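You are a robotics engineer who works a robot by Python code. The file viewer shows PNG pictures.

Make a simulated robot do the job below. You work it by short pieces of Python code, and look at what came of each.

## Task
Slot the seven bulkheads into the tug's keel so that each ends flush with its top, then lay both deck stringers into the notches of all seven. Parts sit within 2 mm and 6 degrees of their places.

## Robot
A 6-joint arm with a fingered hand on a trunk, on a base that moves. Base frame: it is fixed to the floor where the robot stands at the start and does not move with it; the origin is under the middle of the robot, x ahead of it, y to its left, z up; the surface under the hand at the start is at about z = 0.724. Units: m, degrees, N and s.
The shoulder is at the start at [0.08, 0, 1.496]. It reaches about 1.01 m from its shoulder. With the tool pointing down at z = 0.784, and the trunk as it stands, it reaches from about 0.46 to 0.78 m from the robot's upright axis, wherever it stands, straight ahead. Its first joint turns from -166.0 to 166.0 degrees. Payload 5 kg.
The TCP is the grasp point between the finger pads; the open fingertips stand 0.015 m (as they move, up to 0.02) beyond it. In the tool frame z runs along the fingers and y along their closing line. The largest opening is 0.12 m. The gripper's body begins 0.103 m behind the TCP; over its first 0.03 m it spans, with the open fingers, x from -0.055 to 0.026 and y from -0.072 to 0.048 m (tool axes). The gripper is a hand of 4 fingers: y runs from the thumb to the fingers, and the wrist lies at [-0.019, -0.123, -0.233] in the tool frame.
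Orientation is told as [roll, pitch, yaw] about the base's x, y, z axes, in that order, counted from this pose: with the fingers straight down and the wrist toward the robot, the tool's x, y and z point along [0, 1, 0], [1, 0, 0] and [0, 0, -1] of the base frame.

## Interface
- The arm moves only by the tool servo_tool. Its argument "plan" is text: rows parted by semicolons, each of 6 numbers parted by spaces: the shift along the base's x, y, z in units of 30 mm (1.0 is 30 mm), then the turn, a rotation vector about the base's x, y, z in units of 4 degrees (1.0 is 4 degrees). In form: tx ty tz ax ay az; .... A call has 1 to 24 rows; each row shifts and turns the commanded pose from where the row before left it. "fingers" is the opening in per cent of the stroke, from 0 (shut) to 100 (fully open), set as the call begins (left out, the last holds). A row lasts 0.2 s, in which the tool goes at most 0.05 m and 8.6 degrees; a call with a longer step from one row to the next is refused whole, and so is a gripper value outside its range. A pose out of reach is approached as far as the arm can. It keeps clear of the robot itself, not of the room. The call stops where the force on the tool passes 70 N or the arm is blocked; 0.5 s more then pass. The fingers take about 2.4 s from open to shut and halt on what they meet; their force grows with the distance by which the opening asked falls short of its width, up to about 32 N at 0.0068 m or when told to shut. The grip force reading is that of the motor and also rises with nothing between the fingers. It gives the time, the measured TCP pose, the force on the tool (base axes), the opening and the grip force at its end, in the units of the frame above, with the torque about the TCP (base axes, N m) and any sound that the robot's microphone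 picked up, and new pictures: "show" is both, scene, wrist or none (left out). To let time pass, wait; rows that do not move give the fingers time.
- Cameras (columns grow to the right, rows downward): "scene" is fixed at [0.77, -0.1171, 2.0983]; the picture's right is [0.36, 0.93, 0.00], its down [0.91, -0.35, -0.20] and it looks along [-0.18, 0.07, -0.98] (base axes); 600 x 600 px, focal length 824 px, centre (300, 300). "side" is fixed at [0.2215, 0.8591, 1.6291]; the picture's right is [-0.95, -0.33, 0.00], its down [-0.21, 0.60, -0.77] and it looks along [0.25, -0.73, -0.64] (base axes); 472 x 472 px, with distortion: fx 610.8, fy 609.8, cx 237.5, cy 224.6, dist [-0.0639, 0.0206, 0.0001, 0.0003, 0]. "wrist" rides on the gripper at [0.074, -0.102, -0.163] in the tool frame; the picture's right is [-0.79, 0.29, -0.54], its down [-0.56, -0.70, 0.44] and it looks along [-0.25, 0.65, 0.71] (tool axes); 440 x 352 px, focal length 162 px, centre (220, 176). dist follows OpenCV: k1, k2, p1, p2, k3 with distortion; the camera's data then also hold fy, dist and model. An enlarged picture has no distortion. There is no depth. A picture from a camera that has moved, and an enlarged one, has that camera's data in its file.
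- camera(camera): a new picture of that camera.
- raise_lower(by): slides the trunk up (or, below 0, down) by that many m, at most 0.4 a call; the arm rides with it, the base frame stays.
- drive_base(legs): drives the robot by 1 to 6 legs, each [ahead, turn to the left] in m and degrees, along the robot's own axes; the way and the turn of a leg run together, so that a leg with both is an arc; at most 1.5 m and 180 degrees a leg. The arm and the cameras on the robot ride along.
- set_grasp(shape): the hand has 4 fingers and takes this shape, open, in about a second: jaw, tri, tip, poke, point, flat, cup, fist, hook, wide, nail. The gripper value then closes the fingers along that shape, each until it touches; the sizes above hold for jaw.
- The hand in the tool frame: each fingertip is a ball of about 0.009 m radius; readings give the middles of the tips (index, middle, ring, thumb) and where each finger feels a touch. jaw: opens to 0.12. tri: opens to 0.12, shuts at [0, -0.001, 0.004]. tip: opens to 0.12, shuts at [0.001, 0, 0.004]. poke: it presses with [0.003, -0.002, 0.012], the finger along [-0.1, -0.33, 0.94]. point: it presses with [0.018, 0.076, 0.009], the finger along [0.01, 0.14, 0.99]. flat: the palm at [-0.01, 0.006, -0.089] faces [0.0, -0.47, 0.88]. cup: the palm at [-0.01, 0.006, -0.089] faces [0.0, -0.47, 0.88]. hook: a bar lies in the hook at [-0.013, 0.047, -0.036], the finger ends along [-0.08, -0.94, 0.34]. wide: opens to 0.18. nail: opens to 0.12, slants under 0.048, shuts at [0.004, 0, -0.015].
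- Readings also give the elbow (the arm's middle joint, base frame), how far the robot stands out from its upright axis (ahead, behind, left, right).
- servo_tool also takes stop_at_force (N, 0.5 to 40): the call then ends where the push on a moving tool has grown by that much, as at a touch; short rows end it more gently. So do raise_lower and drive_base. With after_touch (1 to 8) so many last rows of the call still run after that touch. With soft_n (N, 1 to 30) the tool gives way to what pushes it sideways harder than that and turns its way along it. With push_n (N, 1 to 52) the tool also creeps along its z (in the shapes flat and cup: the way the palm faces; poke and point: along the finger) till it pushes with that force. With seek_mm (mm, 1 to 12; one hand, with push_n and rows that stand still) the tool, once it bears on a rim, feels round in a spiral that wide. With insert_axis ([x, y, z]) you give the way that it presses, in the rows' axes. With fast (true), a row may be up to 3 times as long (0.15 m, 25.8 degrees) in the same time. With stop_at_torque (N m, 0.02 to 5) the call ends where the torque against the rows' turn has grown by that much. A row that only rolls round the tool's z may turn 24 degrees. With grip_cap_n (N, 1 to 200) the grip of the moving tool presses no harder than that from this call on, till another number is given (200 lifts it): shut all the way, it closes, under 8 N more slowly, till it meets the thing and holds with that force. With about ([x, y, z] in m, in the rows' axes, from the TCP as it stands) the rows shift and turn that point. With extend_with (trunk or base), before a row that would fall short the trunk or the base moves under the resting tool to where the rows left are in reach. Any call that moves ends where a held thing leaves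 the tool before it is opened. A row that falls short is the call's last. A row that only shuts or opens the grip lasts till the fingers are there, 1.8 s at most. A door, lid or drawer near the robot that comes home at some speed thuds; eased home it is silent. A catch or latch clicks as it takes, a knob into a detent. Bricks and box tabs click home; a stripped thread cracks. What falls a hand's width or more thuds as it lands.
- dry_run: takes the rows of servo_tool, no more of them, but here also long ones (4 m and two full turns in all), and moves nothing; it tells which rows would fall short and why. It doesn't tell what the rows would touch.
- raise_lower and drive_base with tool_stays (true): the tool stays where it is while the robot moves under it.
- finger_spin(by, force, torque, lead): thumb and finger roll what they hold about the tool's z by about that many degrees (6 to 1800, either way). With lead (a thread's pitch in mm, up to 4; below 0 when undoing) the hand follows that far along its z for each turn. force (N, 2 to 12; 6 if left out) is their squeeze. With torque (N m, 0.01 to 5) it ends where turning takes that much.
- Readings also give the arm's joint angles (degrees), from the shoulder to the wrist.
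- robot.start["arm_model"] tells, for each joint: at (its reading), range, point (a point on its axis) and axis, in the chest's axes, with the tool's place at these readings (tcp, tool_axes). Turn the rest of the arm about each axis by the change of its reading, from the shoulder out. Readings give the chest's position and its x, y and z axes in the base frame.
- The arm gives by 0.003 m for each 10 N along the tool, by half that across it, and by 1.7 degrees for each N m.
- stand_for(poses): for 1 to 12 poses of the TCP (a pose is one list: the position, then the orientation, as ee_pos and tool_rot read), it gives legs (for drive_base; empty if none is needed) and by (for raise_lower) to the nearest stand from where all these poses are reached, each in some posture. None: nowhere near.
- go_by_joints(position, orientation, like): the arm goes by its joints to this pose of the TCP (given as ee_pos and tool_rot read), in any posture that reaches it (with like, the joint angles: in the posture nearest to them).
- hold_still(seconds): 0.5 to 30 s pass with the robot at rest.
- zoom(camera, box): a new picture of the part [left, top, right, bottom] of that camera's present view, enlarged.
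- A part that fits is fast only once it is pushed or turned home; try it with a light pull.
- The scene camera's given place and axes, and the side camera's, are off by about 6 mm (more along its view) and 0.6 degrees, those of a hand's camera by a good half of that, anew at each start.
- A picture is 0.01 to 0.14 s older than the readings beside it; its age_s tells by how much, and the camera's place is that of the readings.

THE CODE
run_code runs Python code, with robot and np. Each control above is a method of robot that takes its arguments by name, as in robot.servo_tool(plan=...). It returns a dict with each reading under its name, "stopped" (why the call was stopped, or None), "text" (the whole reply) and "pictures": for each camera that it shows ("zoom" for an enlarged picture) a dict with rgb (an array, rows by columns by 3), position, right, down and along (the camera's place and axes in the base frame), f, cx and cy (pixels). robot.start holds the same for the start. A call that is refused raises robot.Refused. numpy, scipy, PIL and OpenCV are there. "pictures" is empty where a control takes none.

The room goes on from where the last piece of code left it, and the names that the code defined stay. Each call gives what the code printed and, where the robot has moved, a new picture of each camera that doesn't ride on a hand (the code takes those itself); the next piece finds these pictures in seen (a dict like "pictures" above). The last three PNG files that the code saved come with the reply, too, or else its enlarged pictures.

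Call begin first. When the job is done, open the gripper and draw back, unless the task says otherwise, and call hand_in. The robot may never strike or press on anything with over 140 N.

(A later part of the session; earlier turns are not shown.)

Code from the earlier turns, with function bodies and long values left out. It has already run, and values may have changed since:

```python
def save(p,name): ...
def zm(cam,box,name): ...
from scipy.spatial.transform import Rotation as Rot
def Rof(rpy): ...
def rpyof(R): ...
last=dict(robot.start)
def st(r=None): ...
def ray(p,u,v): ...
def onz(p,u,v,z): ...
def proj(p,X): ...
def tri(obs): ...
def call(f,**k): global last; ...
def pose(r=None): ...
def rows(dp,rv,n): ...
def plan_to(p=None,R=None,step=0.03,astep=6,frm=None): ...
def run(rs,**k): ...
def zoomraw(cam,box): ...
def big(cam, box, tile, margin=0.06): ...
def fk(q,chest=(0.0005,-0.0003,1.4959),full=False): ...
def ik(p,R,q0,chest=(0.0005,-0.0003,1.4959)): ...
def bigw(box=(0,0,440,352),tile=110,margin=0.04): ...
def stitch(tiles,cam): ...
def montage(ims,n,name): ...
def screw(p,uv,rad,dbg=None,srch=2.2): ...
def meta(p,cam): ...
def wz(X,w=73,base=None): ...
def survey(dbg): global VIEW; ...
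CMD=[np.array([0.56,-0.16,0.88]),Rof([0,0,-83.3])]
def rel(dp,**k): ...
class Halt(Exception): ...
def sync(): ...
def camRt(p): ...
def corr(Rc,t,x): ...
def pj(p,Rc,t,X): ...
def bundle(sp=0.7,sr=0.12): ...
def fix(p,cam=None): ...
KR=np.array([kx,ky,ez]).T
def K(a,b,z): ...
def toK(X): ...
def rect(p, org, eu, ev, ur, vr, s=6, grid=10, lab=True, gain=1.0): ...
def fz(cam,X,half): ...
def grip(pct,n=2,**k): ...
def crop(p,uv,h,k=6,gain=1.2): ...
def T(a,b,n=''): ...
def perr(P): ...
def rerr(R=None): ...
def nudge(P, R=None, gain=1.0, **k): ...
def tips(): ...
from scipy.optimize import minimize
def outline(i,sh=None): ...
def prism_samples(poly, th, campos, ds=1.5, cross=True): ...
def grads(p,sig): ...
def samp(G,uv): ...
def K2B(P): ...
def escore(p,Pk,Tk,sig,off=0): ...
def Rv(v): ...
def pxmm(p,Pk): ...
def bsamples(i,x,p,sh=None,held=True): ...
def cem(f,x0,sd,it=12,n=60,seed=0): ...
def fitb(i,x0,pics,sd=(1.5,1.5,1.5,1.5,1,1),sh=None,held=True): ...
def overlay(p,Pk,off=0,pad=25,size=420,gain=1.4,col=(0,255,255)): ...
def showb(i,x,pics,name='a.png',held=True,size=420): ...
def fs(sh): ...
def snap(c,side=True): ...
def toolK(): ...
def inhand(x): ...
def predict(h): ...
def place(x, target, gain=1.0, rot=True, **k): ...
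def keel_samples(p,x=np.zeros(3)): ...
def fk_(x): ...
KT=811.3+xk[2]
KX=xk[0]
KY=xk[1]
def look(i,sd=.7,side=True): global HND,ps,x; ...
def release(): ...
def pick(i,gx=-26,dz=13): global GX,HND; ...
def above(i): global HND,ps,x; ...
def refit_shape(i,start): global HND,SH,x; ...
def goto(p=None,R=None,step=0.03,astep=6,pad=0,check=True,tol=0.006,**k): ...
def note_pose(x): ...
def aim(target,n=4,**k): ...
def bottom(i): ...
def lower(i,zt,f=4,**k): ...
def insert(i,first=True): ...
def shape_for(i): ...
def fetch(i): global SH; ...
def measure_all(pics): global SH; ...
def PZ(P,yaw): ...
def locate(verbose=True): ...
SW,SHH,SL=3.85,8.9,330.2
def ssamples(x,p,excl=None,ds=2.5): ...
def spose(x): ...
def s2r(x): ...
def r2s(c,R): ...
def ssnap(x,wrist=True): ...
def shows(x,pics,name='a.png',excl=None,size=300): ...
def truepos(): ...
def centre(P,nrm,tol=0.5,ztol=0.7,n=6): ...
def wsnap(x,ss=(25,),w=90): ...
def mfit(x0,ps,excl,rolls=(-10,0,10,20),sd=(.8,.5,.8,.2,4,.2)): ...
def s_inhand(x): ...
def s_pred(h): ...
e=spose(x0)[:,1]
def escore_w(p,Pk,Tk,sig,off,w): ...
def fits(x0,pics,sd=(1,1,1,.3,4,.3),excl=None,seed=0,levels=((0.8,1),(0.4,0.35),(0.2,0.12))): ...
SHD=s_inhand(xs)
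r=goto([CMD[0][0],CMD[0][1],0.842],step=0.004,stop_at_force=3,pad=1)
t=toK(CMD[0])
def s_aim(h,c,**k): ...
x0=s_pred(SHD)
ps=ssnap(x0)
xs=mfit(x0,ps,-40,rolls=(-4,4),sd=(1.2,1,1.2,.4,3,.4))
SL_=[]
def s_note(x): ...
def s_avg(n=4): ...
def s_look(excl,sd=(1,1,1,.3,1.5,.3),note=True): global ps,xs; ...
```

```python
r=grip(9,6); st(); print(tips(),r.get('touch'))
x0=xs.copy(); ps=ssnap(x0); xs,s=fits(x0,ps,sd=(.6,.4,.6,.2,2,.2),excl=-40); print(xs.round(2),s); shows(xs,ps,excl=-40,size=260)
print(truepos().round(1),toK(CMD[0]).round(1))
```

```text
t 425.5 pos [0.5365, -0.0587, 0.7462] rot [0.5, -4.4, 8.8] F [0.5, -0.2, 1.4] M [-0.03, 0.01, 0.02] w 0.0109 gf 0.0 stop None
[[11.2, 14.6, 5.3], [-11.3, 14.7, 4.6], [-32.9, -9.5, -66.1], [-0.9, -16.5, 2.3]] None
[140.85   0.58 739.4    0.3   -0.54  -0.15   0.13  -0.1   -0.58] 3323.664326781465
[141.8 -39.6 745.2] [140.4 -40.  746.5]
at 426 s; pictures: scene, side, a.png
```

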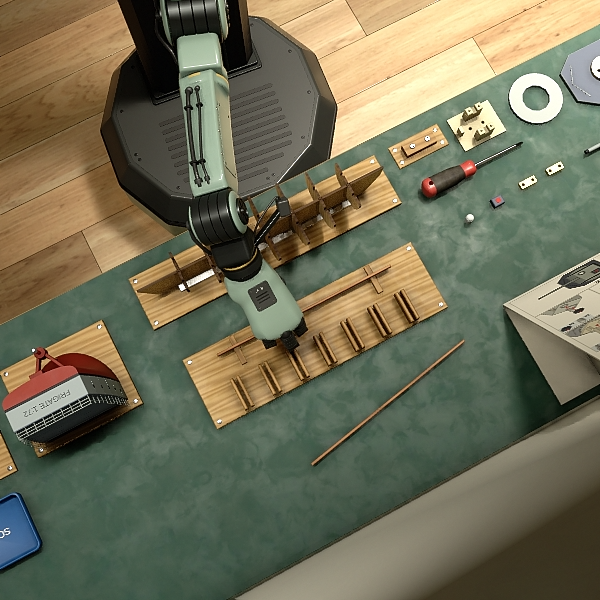

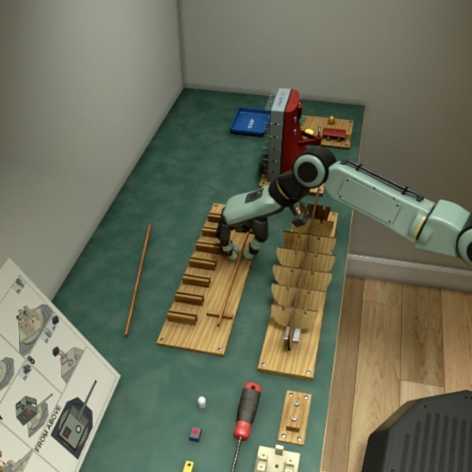

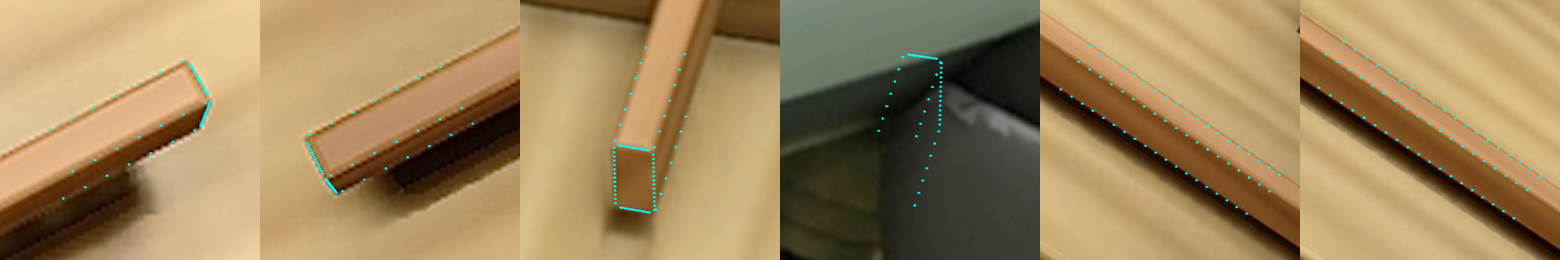

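```python
cs=xs[:3].copy()
goto(CMD[0]+KR@np.array([0,14.3,1.0])/1000,step=0.002,stop_at_force=2,pad=2,check=False)
e=centre((141.8,cs[1]-26,746.6),np.array([1.,0,0]),tol=0.6,ztol=0.6,n=8); print(truepos().round(1))
```

```text
err normal -1.31 along 0.67 z 0.06
err normal -1.69 along -0.22 z -0.80
err normal 4.09 along 2.44 z -0.93
err normal -0.47 along -2.12 z 1.65
err normal -0.40 along -2.57 z -0.78
err normal -0.17 along 2.14 z -0.28
[141.6 -23.3 746.3]
at 432 s; pictures: scene, side, 1103_zoom.png, 1104_zoom.png, 1105_zoom.png
```

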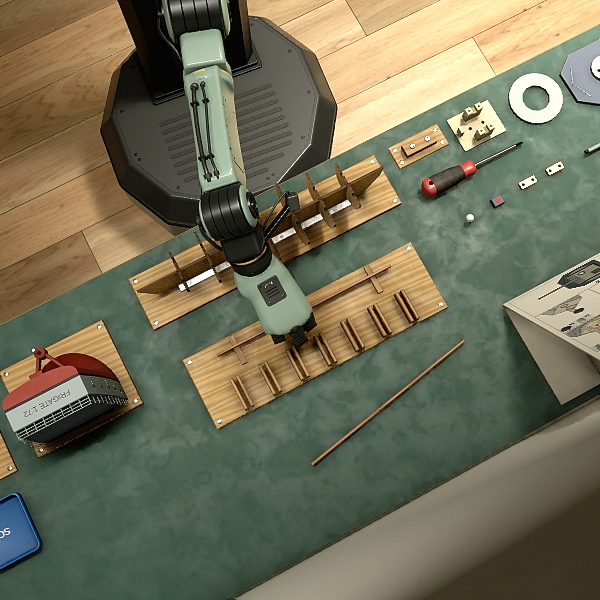

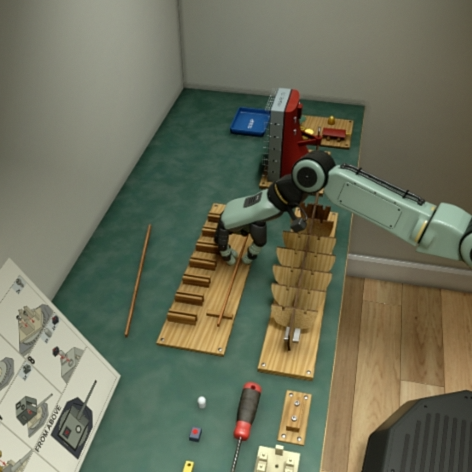

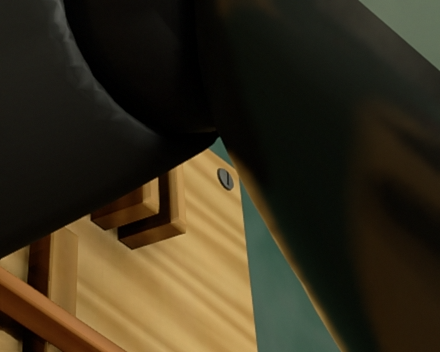

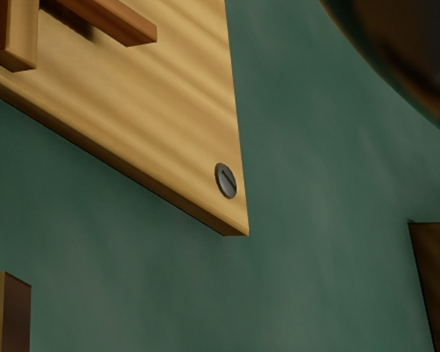

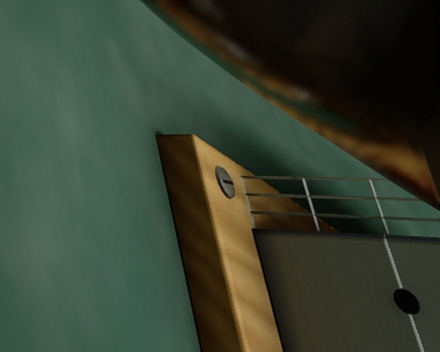

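```python
def ssnap(x,wrist=True):
    R=spose(x); c=x[:3]; e=R[:,1]
    ps=[fz('scene',K(*(c+e*s)),50) for s in(115,-115)]+[fz('side',K(*(c+e*115)),40)]
    if wrist:
        t=toolK()[0]; sg=(t-c)@e; base=robot.camera(camera='wrist')['pictures']['wrist']
        for s in (sg-100,sg+45,sg+125):
            if abs(s)<165:
                p=wz(K(*(c+e*s)),90,base)
                if p is not None: ps.append(fix(p))
    return ps
x0=xs.copy(); x0[3]=0; x0[2]=740; ps=ssnap(x0); xs,s=fits(x0,ps,sd=(.8,.4,.4,.15,2,.3),excl=-24); print(xs.round(2),s)
e=truepos()-xs[:3]; print(e.round(2))
if abs(e[0]-1)<1 and abs(xs[4])<3:
    r=grip(0,12,grip_cap_n=7); st(); print(tips(),r.get('touch'))
    x0=xs.copy(); ps=ssnap(x0); xs=mfit(x0,ps,-24,rolls=(-5,0,5),sd=(1,.5,.6,.2,3,.8))
shows(xs,ps,excl=-24,size=260)
```

```text
[140.91   0.56 740.32   0.     0.32  -0.12   0.43   0.81  -0.61] 3491.397072867047
[  0.73 -23.84   6.01]
t 434.9 pos [0.5343, -0.0428, 0.7476] rot [0.5, -4.4, 8.8] F [0.3, 0.2, 0.2] M [-0.02, -0.02, -0.01] w 0.0 gf 7.0 stop None
[[11.2, 6.9, 4.9], [-11.7, 7.9, 5.5], [-33.0, -5.2, -78.6], [-0.3, -11.4, 3.2]] [[0.0113, -0.0007, 0.0044], [-0.0114, -0.0005, 0.004], None, [0.0, -0.0043, 0.0041]]
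   [139.18   0.32 740.45   0.13  -0.34   2.08   0.58   0.31  -1.09] 3477
   [139.18   0.33 740.42   0.14  -0.33   2.08   0.45   0.58  -0.95] 3477
   [139.18   0.32 740.43   0.14  -0.32   2.08   0.45   0.57  -0.94] 3477
at 435 s; pictures: scene, side, a.png
```

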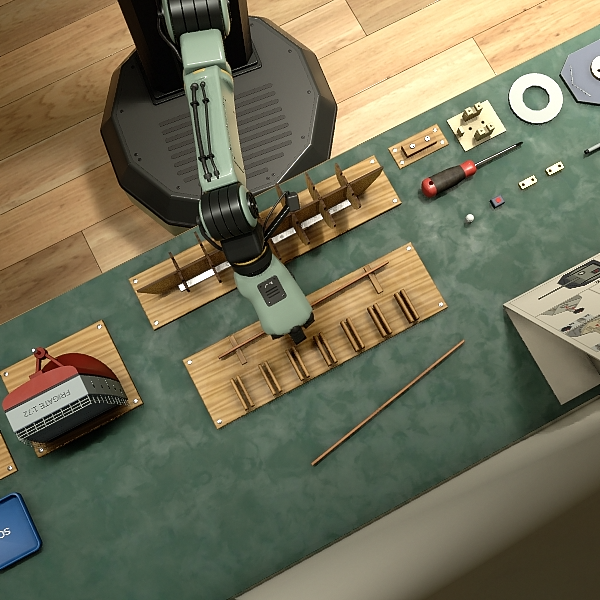

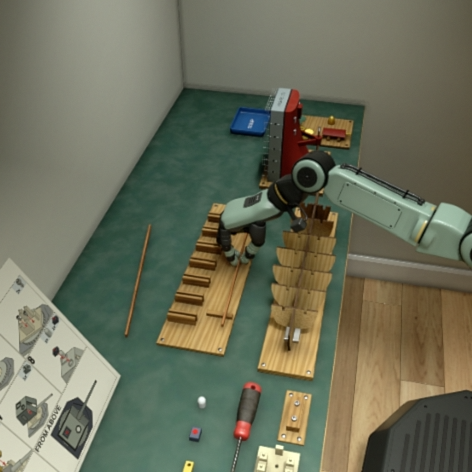

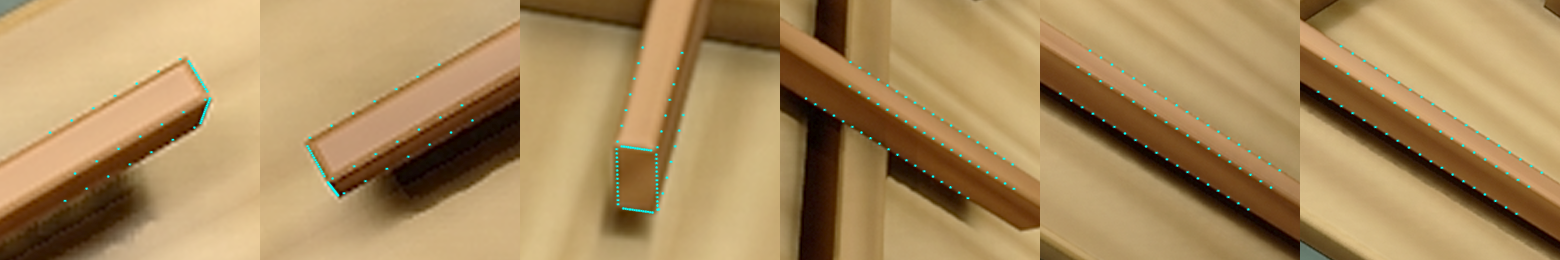

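```python
t=toolK()[0]
p=fz('side',K(139,-24,750),20)
im=rect(p,[140,-12,0],[1,0,0],[0,0,1],(-35,35),(722,785),s=9,grid=5,gain=1.4)
im2=rect(p,[140,-24,0],[1,0,0],[0,0,1],(-35,35),(722,785),s=9,grid=5,gain=1.4)
montage([im,im2],2,'a.png'); save(fix(wz(K(139,-24,745),60)),'b.png')
```

```text
at 435 s; pictures: a.png, b.png
```

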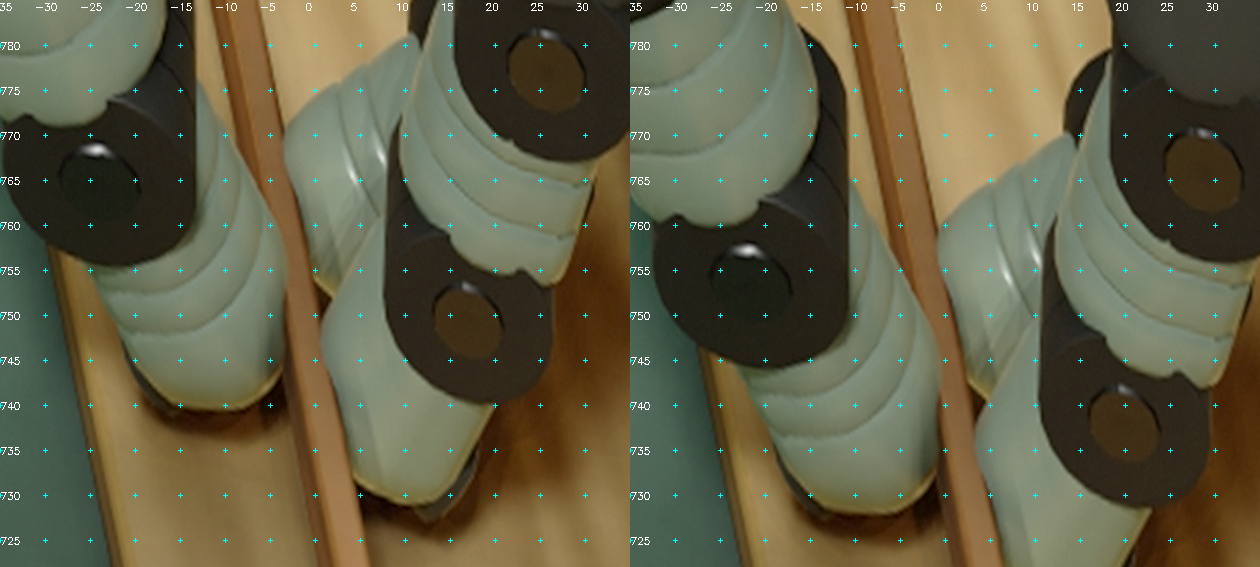

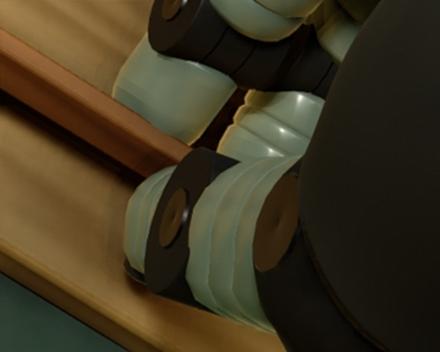

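```python
SL_.clear(); s_note(xs)
rel([0,0,0.03],step=0.005,pad=2); print(last.get('touch'))
def q_look():
    global xs,ps
    x0=s_pred(s_avg()); e=spose(x0)[:,1]; c=x0[:3]
    ps=[fz('scene',K(*(c+e*s)),50) for s in(115,-115)]+[fz('side',K(*(c+e*115)),40)]
    xs,s=fits(x0,ps,sd=(1.2,1.2,1.2,.02,1,.2),excl=-24); return xs
b=q_look().copy(); c0=toK(CMD[0]); r0=toK(last['ee_pos'])
def trial(name,d,**k):
    if np.any(d): goto(CMD[0]+KR@np.array(d)/1000,check=False,**k)
    else: call(robot.servo_tool,plan='0 0 0 0 0 0; 0 0 0 0 0 0')
    q=q_look(); c=toK(CMD[0])-c0
    print('%-8s cmd'%name,c.round(1),'seen-cmd',(q[:3]-b[:3]-c).round(2),'yaw %.2f'%(q[5]-b[5]),'read-cmd',(toK(last['ee_pos'])-toK(CMD[0])).round(1),last['joint angles'])
trial('zero',[0,0,0]); trial('zero',[0,0,0])
for j in range(5): trial('x+.5',[.5,0,0],pad=2)
for j in range(4): trial('z-1',[0,0,-1],pad=2)
for j in range(3): trial('z-3 slow',[0,0,-3],pad=2,step=0.0005,stop_at_force=3)
```

```text
[[0.0115, 0.0, 0.004], [-0.011, 0.0005, 0.0038], None, [0.0002, -0.0041, 0.0037]]
zero     cmd [0. 0. 0.] seen-cmd [ 0.08  0.04 -0.13] yaw -0.00 read-cmd [ 1.3  0.1 -0.4] [11.4, 7.5, 0.0, 97.9, 14.7, -66.7, -21.0]
zero     cmd [0. 0. 0.] seen-cmd [0.12 0.05 0.01] yaw 0.00 read-cmd [ 1.3  0.1 -0.4] [11.4, 7.5, 0.0, 97.9, 14.7, -66.7, -21.0]
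x+.5     cmd [ 0.5 -0.   0. ] seen-cmd [ 0.71 -0.29 -0.33] yaw -0.32 read-cmd [ 1.3  1.1 -0.7] [11.4, 7.7, 0.0, 97.7, 14.8, -66.6, -21.0]
x+.5     cmd [ 1. -0.  0.] seen-cmd [ 0.23 -0.3  -0.12] yaw -0.32 read-cmd [ 0.8  1.1 -0.6] [11.4, 7.7, 0.0, 97.7, 14.8, -66.6, -21.0]
x+.5     cmd [ 1.5 -0.   0. ] seen-cmd [-0.31 -0.31 -0.1 ] yaw -0.31 read-cmd [ 0.3  1.1 -0.6] [11.4, 7.7, 0.0, 97.7, 14.8, -66.6, -21.0]
x+.5     cmd [ 2. -0.  0.] seen-cmd [ 0.3   0.12 -0.09] yaw -0.33 read-cmd [ 1.5  1.1 -0.7] [11.3, 7.8, 0.0, 97.6, 14.7, -66.6, -20.9]
x+.5     cmd [ 2.5 -0.   0. ] seen-cmd [-0.31  0.23  0.23] yaw -0.31 read-cmd [ 1.   1.2 -0.7] [11.3, 7.8, 0.0, 97.6, 14.7, -66.6, -20.9]
z-1      cmd [ 2.5 -0.  -1. ] seen-cmd [1.19 0.59 0.25] yaw -0.29 read-cmd [ 1.4  1.1 -1.7] [11.2, 7.9, 0.0, 97.3, 14.6, -66.4, -20.9]
z-1      cmd [ 2.5 -0.  -2. ] seen-cmd [ 0.72 -0.31 -0.03] yaw -0.30 read-cmd [ 0.6  1.9 -0.7] [11.3, 7.9, 0.0, 97.1, 14.8, -66.2, -21.1]
z-1      cmd [ 2.5 -0.  -3. ] seen-cmd [ 0.3   1.04 -0.06] yaw -0.29 read-cmd [ 1.1  2.5 -0.9] [11.2, 7.8, 0.0, 97.1, 14.6, -66.0, -21.0]
z-1      cmd [ 2.5 -0.  -4. ] seen-cmd [-0.13  0.08 -0.26] yaw -0.29 read-cmd [1.  1.2 0.3] [11.3, 7.7, 0.0, 97.0, 14.8, -65.9, -21.1]
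z-3 slow cmd [ 2.5 -0.  -7. ] seen-cmd [-0.12  0.03  0.42] yaw -0.29 read-cmd [-0.   0.6 -0. ] [11.3, 7.7, 0.0, 96.6, 14.8, -65.5, -21.3]
z-3 slow cmd [  2.5  -0.  -10. ] seen-cmd [-0.65 -1.15  0.05] yaw 0.27 read-cmd [ 0.6  1.1 -1.5] [11.5, 7.6, 0.0, 96.1, 15.0, -65.0, -21.6]
z-3 slow cmd [  2.5  -0.  -13. ] seen-cmd [-0.05 -0.15  0.76] yaw -0.12 read-cmd [1.4 1.1 0.6] [11.3, 7.6, 0.0, 95.7, 14.9, -64.6, -21.5]
at 450 s; pictures: scene, side, 1190_zoom.png, 1191_zoom.png, 1192_zoom.png
```

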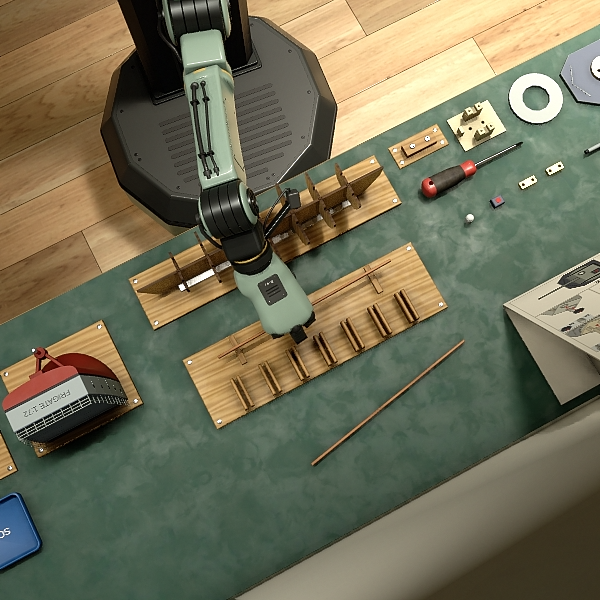

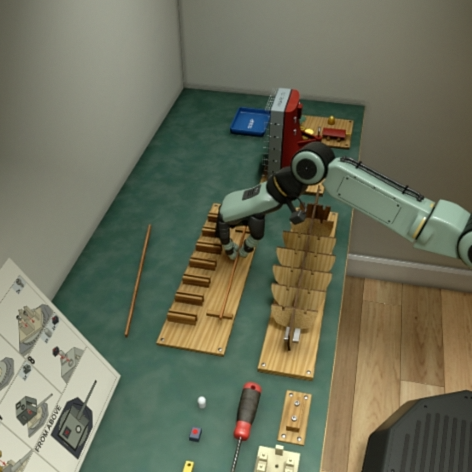

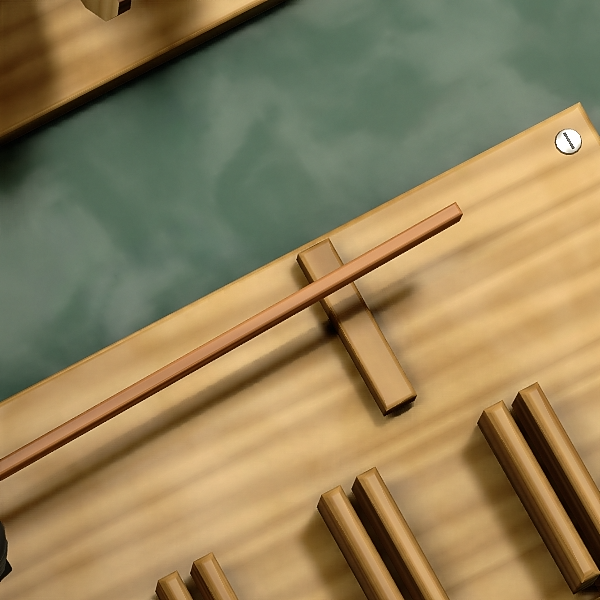

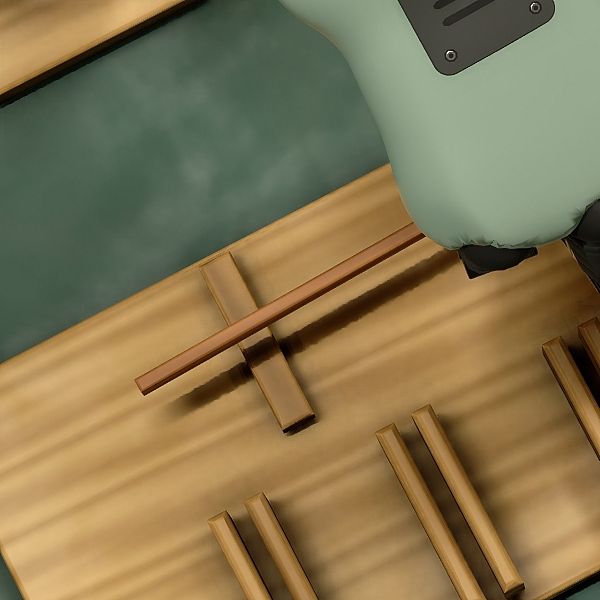

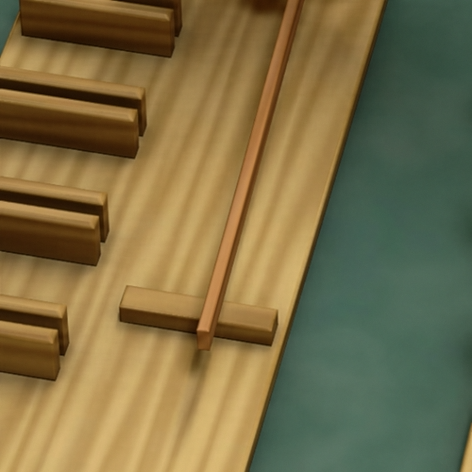

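```python
s_note(xs)
s_aim(s_avg(),(140,0,744),step=0.003,pad=2); s_look(-24)
s_aim(s_avg(),(140,0,739.3),step=0.001,pad=2,stop_at_force=2,check=False); s_look(-24,note=False)
assert xs[2]<741.2 and abs(xs[4])<5
r=grip(10,6); x0=xs.copy(); ps=ssnap(x0); xs,s=fits(x0,ps,sd=(.6,.4,.6,.2,2,.2),excl=-24); print('free',xs.round(2),s)
print('hand-stringer',(truepos()-xs[:3]).round(2),(toK(last['ee_pos'])+xs[6:9]-xs[:3]).round(2),(toK(CMD[0])-xs[:3]).round(2))
def relhand():
    global xs,ps
    ps=ssnap(xs); xs,s=fits(xs,ps,sd=(.4,.3,.4,.1,1,.15),excl=-24); a=truepos()-xs[:3]; b=toK(last['ee_pos'])+xs[6:9]-xs[:3]
    print('stringer',xs[:6].round(2),'hand rel',a.round(2),b.round(2),(toK(CMD[0])-xs[:3]).round(2)); return (a+b)/2
goto(K(*(xs[:3]+[1.2,-25.5,9.0])),step=0.001,pad=2,stop_at_force=2,check=False); e=relhand()
shows(xs,ps,excl=-24,size=260)
```

```text
pose [139.92   0.05 744.41  -0.16  -0.14   0.39  -1.06   0.17  -0.04] 3348 F [0.6, 0.0, -0.3] 
pose [140.13   0.06 740.13   0.01   0.97  -0.02   0.99  -0.17  -0.07] 3465 F [0.1, 1.0, 0.5] 
free [139.97   0.07 740.1    0.     0.03   0.01   0.8    0.28   0.29] 3438.857897208252
hand-stringer [  2.25 -22.81   6.35] [  1.71 -22.58   6.59] [  0.13 -25.07   5.69]
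stringer [139.98   0.07 740.11   0.01  -0.06   0.01] hand rel [  1.85 -25.68   7.06] [  1.37 -25.18   7.4 ] [  1.19 -25.5    8.99]
at 457 s; pictures: scene, side, a.png
```

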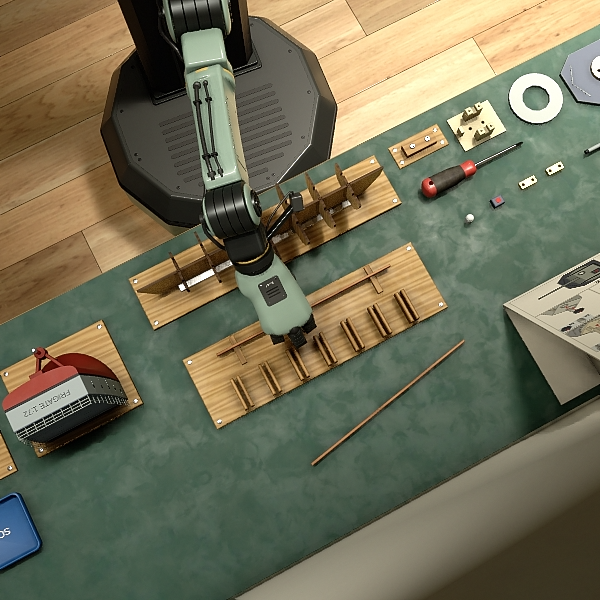

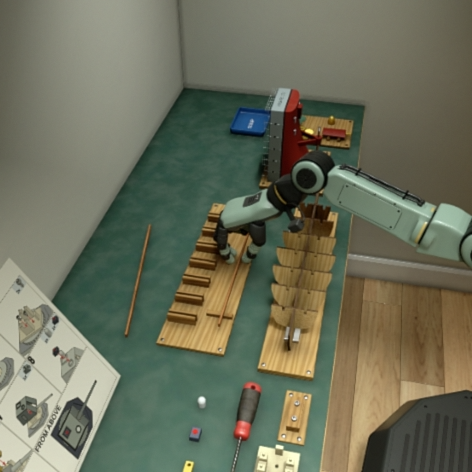

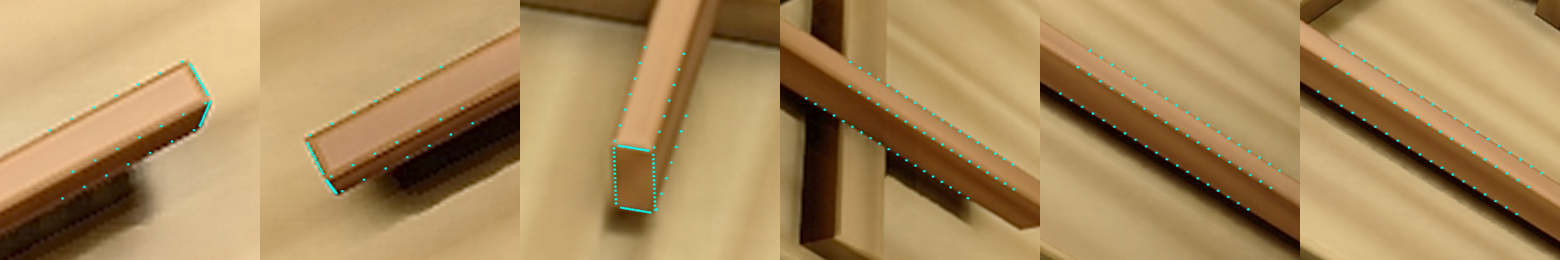

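```python
for j in range(5):
    d=np.array([1.7,-25.5,8.9])-e
    if abs(d[0])<0.8 and abs(d[2])<0.5: break
    goto(CMD[0]+KR@d/1000*0.8,step=0.001,pad=2,stop_at_force=2,check=False); e=relhand()
r=grip(0,12,grip_cap_n=7); st(); print(tips(),r.get('touch'))
x0=xs.copy(); ps=ssnap(x0); xs=mfit(x0,ps,-24,rolls=(-8,0,8),sd=(1,.5,.6,.2,3,.9)); shows(xs,ps,excl=-24,size=260)
```

```text
stringer [139.94   0.08 739.74   0.15  -0.22  -0.01] hand rel [  2.17 -24.99   9.72] [  2.12 -25.44   8.74] [  1.3  -25.56  10.69]
t 461.1 pos [0.5363, -0.0439, 0.749] rot [0.1, -4.2, 6.7] F [-0.3, -0.6, 0.0] M [0.04, 0.02, 0.0] w 0.0009 gf 7.1 stop None
[[11.2, 7.8, 4.7], [-11.4, 7.4, 5.0], [-32.8, -5.3, -78.0], [0.0, -11.1, 3.2]] [[0.0107, -0.0003, 0.0039], [-0.0108, 0.0012, 0.0042], None, [-0.0008, -0.0035, 0.0039]]
   [140.33  -0.05 740.36   0.38   1.23   2.2   -0.52  -0.6   -0.29] 3436
   [140.35  -0.06 740.27   0.39   0.67   2.19   1.56  -0.28   2.31] 3039
   [140.34  -0.06 740.34   0.36   0.96   2.2    1.94   1.17   1.74] 3027
at 461 s; pictures: scene, side, a.png
```

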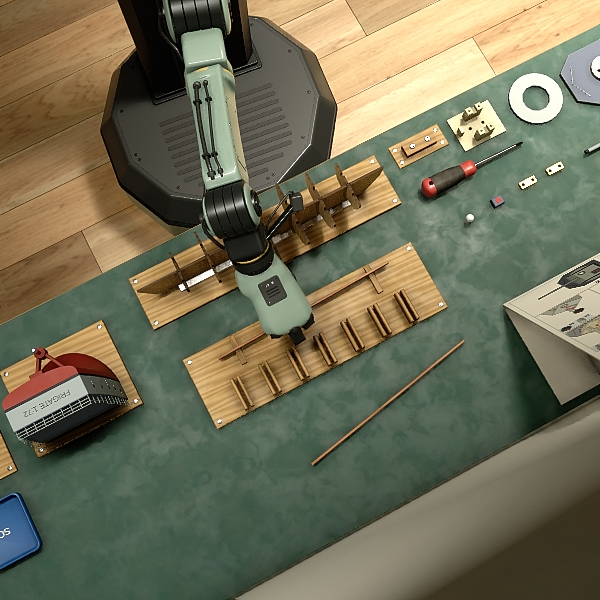

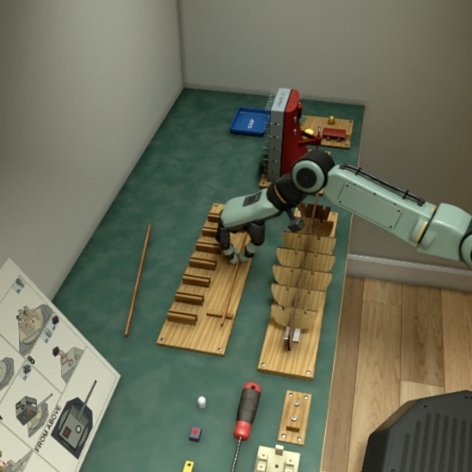

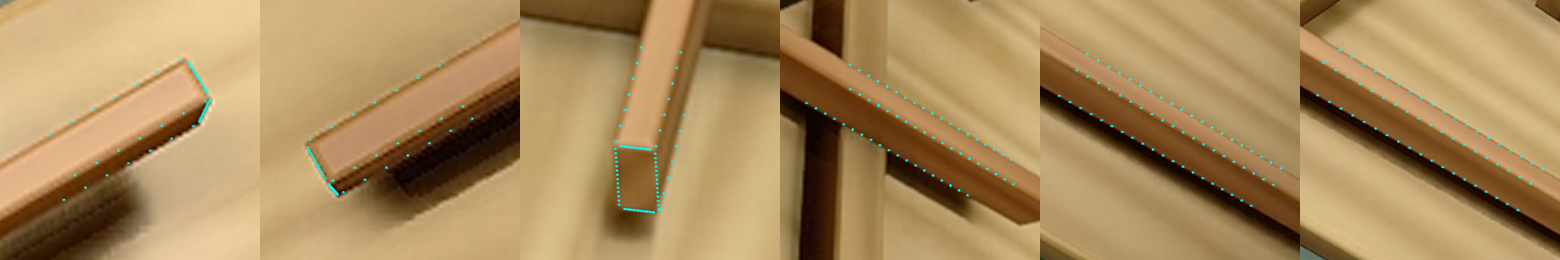

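```python
SL_.clear(); s_note(xs)
rel([0,0,0.012],step=0.002,pad=2); print(last.get('touch')); s_look(-25); SL_[:]=SL_[-1:]
assert abs(xs[4])<15 and xs[2]>748
s_aim(s_avg(),(140,0,840),step=0.012)
s_aim(s_avg(),(KX-20,KY,835),step=0.012,pad=2); s_look(-25); SL_[:]=SL_[-1:]
s_aim(s_avg(),(KX-20,KY,822),step=0.003,pad=2); s_look(-25); print(last['joint angles'],last.get('touch')); shows(xs,ps,excl=-25,size=260)
```

```text
[[0.011, -0.0003, 0.0045], [-0.011, 0.0014, 0.0037], None, [-0.0005, -0.0029, 0.0037]]
pose [139.13   0.37 753.16   0.47   1.47   2.19   0.69  -0.33   0.42] 3479 F [0.3, -0.6, 0.1] 
pose [-19.5   -0.65 835.4   -0.    -1.31  -0.9    0.79   1.17  -1.41] 2095 F [0.0, 0.7, 0.2] 
pose [-18.02  -1.31 819.97  -0.67   0.91  -0.12   1.68  -0.05  -1.14] 3383 F [0.7, -0.3, 0.9] 
[20.0, -11.9, 0.0, 127.8, 16.8, -77.7, -23.6] [[0.0108, 0.0011, 0.0038], [-0.0124, 0.0019, 0.0043], None, [0.0002, -0.0028, 0.0045]]
at 470 s; pictures: scene, side, a.png
```

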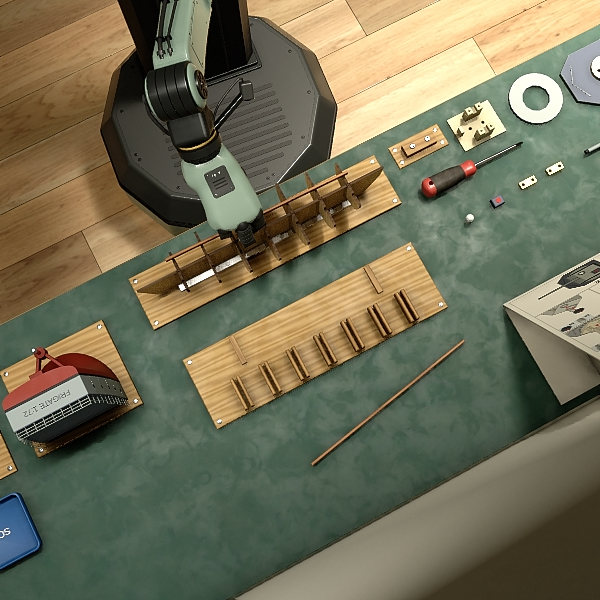

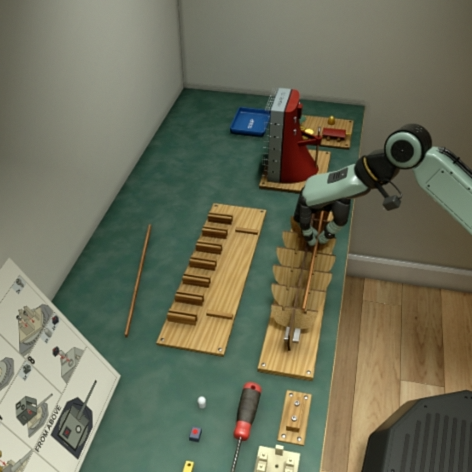

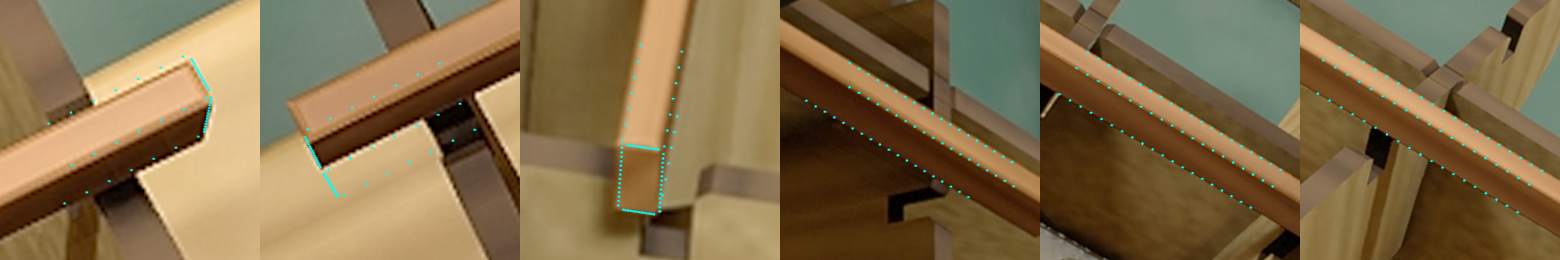

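```python
def fits(x0,pics,sd=(1,1,1,.3,4,.3),excl=None,seed=0,levels=((0.7,1),(0.4,0.4),(0.2,0.12)),n=70):
    x=np.r_[x0[:6],0,0,0].astype(float)
    for smm,k in levels:
        SS=[]
        for p in pics:
            P,Tn=ssamples(s2r(x),p,excl)
            if p['cam']=='scene':
                cp=(toK(p['position'])-x[:3])@spose(x)
                if abs(cp[0]/cp[2])<0.2: m=P[:,2]>SHH/2-.01; P,Tn=P[m],Tn[m]
            w=np.where((p['cam']=='side')&(Tn[:,1]==0),3.0,1.0)
            if len(P): SS.append((p,P,Tn,max(0.7,round(smm*pxmm(p,x[:3]),1)),w))
        def f(x):
            R=spose(x); s=0
            for p,P,Tn,sg,w in SS: s-=escore_w(p,P@R.T+x[:3],Tn@R.T,sg,x[6:9] if p['cam']=='wrist' else 0,w)
            return s+3*np.sum((x[6:9]/0.9)**2)
        x=cem(f,x,np.r_[sd,.6,.6,.6]*k,it=12,n=n,seed=seed)
    x=minimize(f,x,method='Powell',options=dict(xtol=1e-2,ftol=1e-5)).x
    return x,-f(x)
def gfit(x0,ps,excl,spread=2.0,verbose=False):
    out=[]
    for j,(a,b) in enumerate([(0,0),(1,1),(-1,-1),(1,-1),(-1,1),(0,-1.5),(0,1.5)]):
        xx=np.array(x0,float); xx[0]+=spread*(a+b)/2; xx[5]-=np.degrees(spread*(a-b)/330); out.append(fits(xx,ps,sd=(.8,1,1,.25,1.5,.25),excl=excl,seed=j,n=50))
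    out.sort(key=lambda a:-a[1])
    if verbose:
        for xx,s in out[:4]: print('  ',xx.round(2),int(s))
    return out[0]
x0=np.array([-20,-1,822,0,0,-0.6,0,0,0]); xs,s=gfit(x0,ps,-25,verbose=True); shows(xs,ps,excl=-25,size=260)
```

```text
[-18.8   -1.37 821.43  -1.24   1.73  -0.5    0.72   1.68   0.56] 4500
   [-18.81  -1.37 821.44  -1.24   1.74  -0.5    0.64   1.77   0.68] 4492
   [-18.8   -1.37 821.44  -1.24   1.72  -0.5    0.7    1.67   0.59] 4489
   [-18.81  -1.37 821.43  -1.24   1.7   -0.5    0.72   1.66   0.54] 4489
at 470 s; pictures: a.png
```

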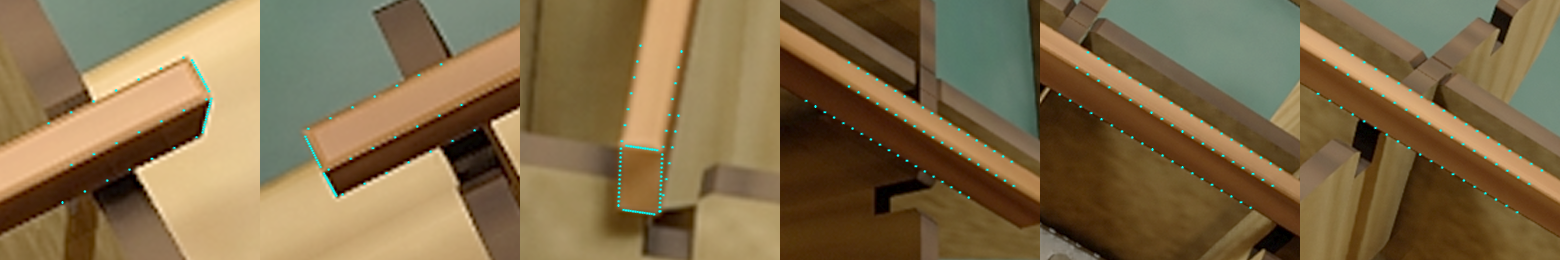

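```python
def ends(x,sx):
    R=spose(x); return np.array([x[:3]+R@[0,s,-SHH/2]-[KX+sx,KY+s,KT] for s in(-156,156)])
def s_look(excl,note=True,spread=1.5):
    global xs,ps
    x0=s_pred(s_avg()); ps=ssnap(x0); xs,s=gfit(x0,ps,excl,spread)
    if note: s_note(xs)
    print('pose',xs[:6].round(2),int(s),'ends',ends(xs,SX).round(1).tolist(),'F',last['force'],(last['stopped'] or '')[:18])
SX=-20
SL_.clear(); s_note(xs)
s_aim(s_avg(),(KX+SX,KY,821),step=0.002,astep=0.4,pad=2,check=False); s_look(-25)
call(robot.hold_still,seconds=4); s_look(-25); shows(xs,ps,excl=-25,size=260)
```

```text
pose [-18.94   1.56 820.57   0.05   0.8   -0.14] 4616 ends [[0.7, 1.5, 5.0], [1.5, 1.5, 5.2]] F [-0.2, -0.4, -0.5] 
pose [-19.99   1.47 821.27   0.92  -1.27   1.66] 4371 ends [[4.7, 1.6, 3.3], [-4.4, 1.4, 8.3]] F [-0.2, -0.1, -0.3]
at 476 s; pictures: scene, side, a.png
```

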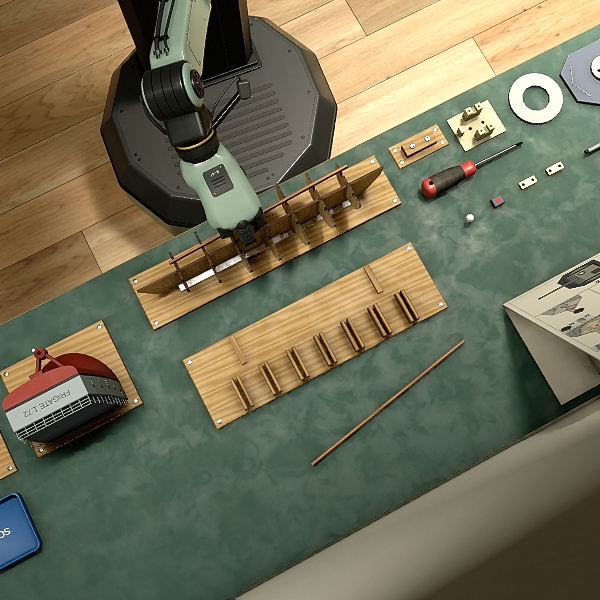

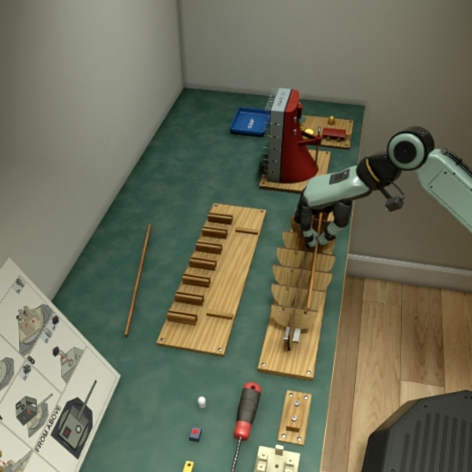

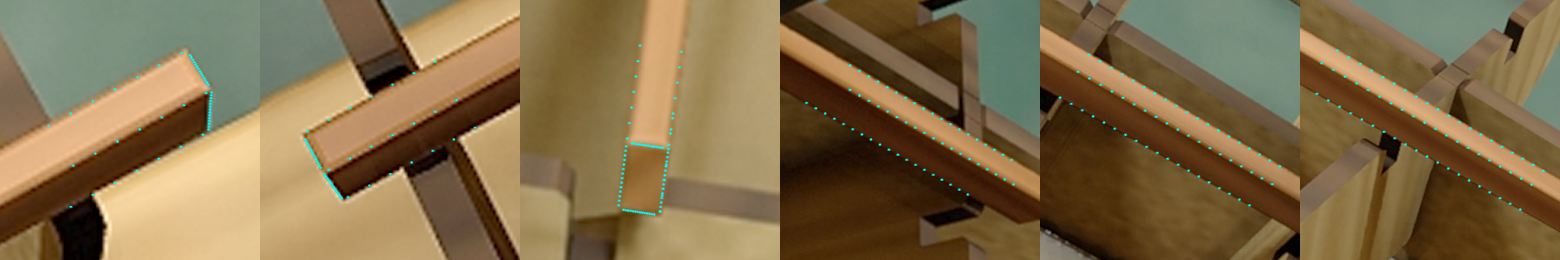

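```python
def t_look(x0):
    e=spose(x0)[:,1]; c=x0[:3]
    pp=[fz('scene',K(*(c+e*s)),50) for s in(115,-115)]+[fz('side',K(*(c+e*115)),40)]
    out=[]
    for j,dy in enumerate((0,-0.9,0.9,-1.8,1.8)):
        xx=np.array(x0); xx[5]+=dy; xx[3]+=dy*0.5; xx[0]-=dy*0.55; out.append(fits(xx,pp,sd=(.6,.5,.6,.25,1.5,.25),excl=-25,seed=j,n=35))
    return max(out,key=lambda a:a[1])
rel([0,0,0.005],step=0.002,pad=1,check=False); xx=xs.copy(); xx[2]+=5
for j in range(12):
    r=call(robot.hold_still,seconds=0.6); xx,s=t_look(xx); print(r['clock'],xx[:6].round(2),int(s),r['gripper_force'],r['grip_width'],[tips()[k] for k in(0,1,3)])
```

```text
477.3 [-20.38   1.63 826.7    0.92  -1.11   1.68] 3011 7.4 0.002 [[10.7, 6.3, 3.9], [-12.2, 8.1, 4.1], [-0.7, -10.3, 3.2]]
477.9 [-20.36   1.63 826.68   0.92  -1.1    1.68] 3018 6.8 0.002 [[10.7, 6.3, 3.9], [-12.2, 8.1, 4.1], [-0.7, -10.3, 3.2]]
478.5 [-20.33   1.63 826.8    0.89  -1.05   1.69] 3001 6.9 0.002 [[10.7, 6.3, 3.9], [-12.2, 8.1, 4.1], [-0.7, -10.3, 3.2]]
479.1 [-20.35   1.62 826.7    0.92  -1.12   1.68] 3007 7.0 0.002 [[10.7, 6.3, 3.9], [-12.2, 8.1, 4.1], [-0.7, -10.3, 3.2]]
479.7 [-20.35   1.63 826.72   0.91  -1.1    1.68] 3009 6.7 0.002 [[10.7, 6.3, 3.9], [-12.2, 8.1, 4.1], [-0.7, -10.3, 3.2]]
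480.3 [-20.35   1.63 826.71   0.91  -1.08   1.68] 3009 7.1 0.002 [[10.7, 6.3, 3.9], [-12.2, 8.1, 4.1], [-0.7, -10.3, 3.2]]
480.9 [-20.35   1.63 826.72   0.91  -1.1    1.68] 3006 7.4 0.002 [[10.7, 6.3, 3.9], [-12.2, 8.1, 4.1], [-0.7, -10.3, 3.2]]
481.5 [-20.35   1.63 826.72   0.91  -1.09   1.68] 3007 6.9 0.002 [[10.7, 6.3, 3.9], [-12.2, 8.1, 4.1], [-0.7, -10.3, 3.2]]
482.1 [-20.34   1.63 826.77   0.89  -1.1    1.68] 3003 6.5 0.002 [[10.7, 6.3, 3.9], [-12.2, 8.1, 4.1], [-0.7, -10.3, 3.2]]
482.7 [-20.35   1.62 826.69   0.92  -1.11   1.68] 3007 6.8 0.002 [[10.7, 6.3, 3.9], [-12.2, 8.1, 4.1], [-0.7, -10.3, 3.2]]
483.3 [-20.36   1.63 826.69   0.92  -1.09   1.68] 3008 7.0 0.002 [[10.7, 6.3, 3.9], [-12.2, 8.1, 4.1], [-0.7, -10.3, 3.2]]
483.9 [-20.35   1.62 826.69   0.92  -1.09   1.68] 3007 6.9 0.002 [[10.7, 6.3, 3.9], [-12.2, 8.1, 4.1], [-0.7, -10.3, 3.2]]
at 484 s; pictures: scene, side, 1353_zoom.png, 1354_zoom.png, 1355_zoom.png
```

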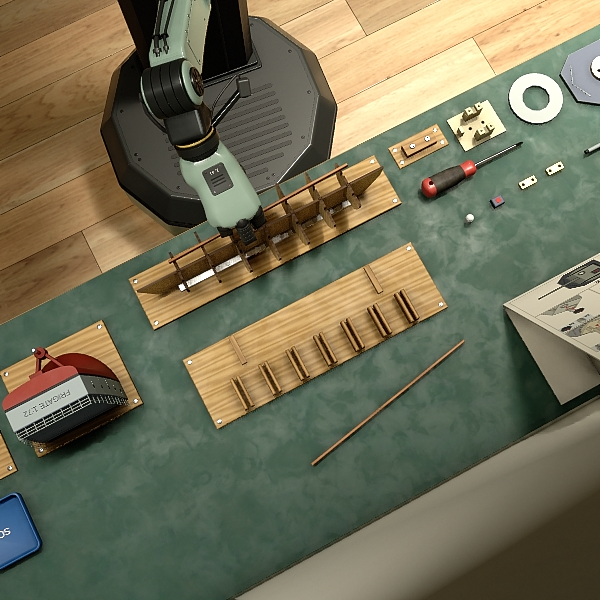

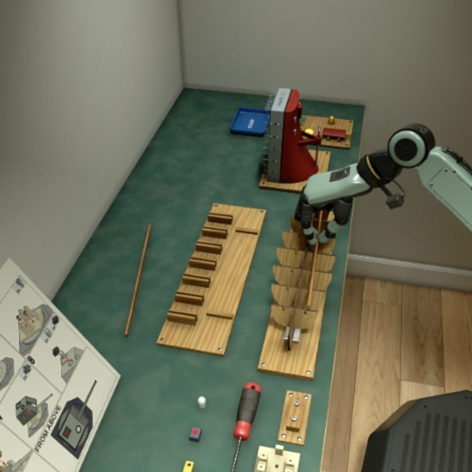

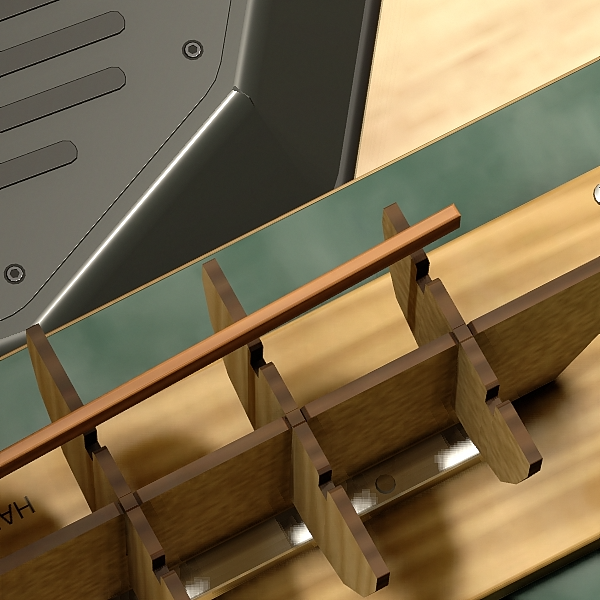

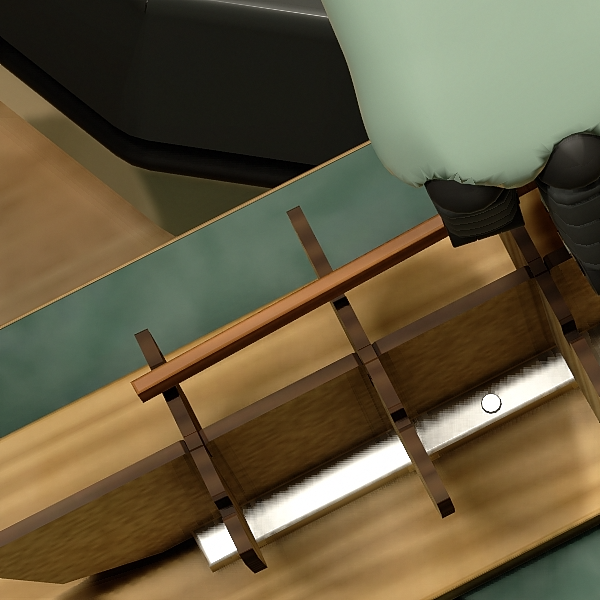

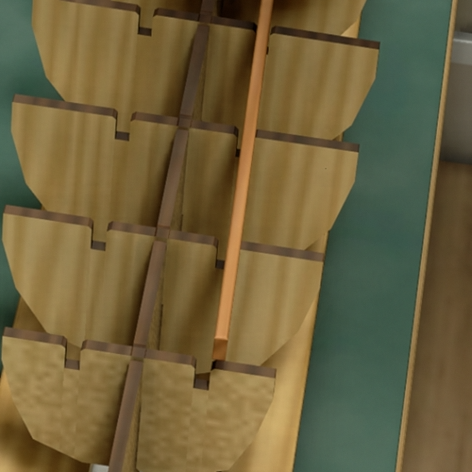

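```python
SL_.clear(); s_note(xx)
def s_look(excl=-25,spread=2.0):
    global xs,ps
    x0=s_pred(s_avg()); ps=ssnap(x0); xs,s=gfit(x0,ps,excl,spread)
    d=xs-x0
    if abs(d[5])>0.45 or abs(d[3])>0.45: SL_.clear(); print('  (jump in the fingers)')
    s_note(xs)
    print(last['clock'],'pose',xs[:6].round(2),int(s),'ends',ends(xs,SX).round(1).tolist(),'F',last['force'],(last['stopped'] or '')[:18])
def s_to(h,f=2.5,**k):
    # underside h mm above the deck line
    s_aim(s_avg(3),(KX+SX,KY,KT+SHH/2+h),step=0.0015,astep=0.5,pad=1,check=False,stop_at_force=f,**k); s_look()
s_to(5)
for j in range(5):
    s_to(2.2+0.8*(j%2)); E=ends(xs,SX)
    if np.abs(E[:,0]).max()<0.6 and abs(E[0,2]-E[1,2])<1.2 and abs(E[:,1].mean())<1: break
shows(xs,ps,excl=-25,size=260); print(last.get('touch'))
```

```text
485.3 pose [-19.89  -0.11 820.07  -0.18  -1.16  -0.  ] 4510 ends [[0.3, -0.1, 5.1], [0.3, -0.1, 4.1]] F [-0.3, -0.1, 0.1] 
486.1 pose [-20.39   0.   818.01   0.14   0.77  -0.02] 4573 ends [[-0.4, -0.0, 2.2], [-0.3, -0.0, 2.9]] F [-0.4, -0.2, 0.0] 
[[0.0106, 0.0008, 0.0045], [-0.0115, 0.0016, 0.0038], None, [0.0004, -0.0043, 0.0042]]
at 486 s; pictures: scene, side, a.png
```

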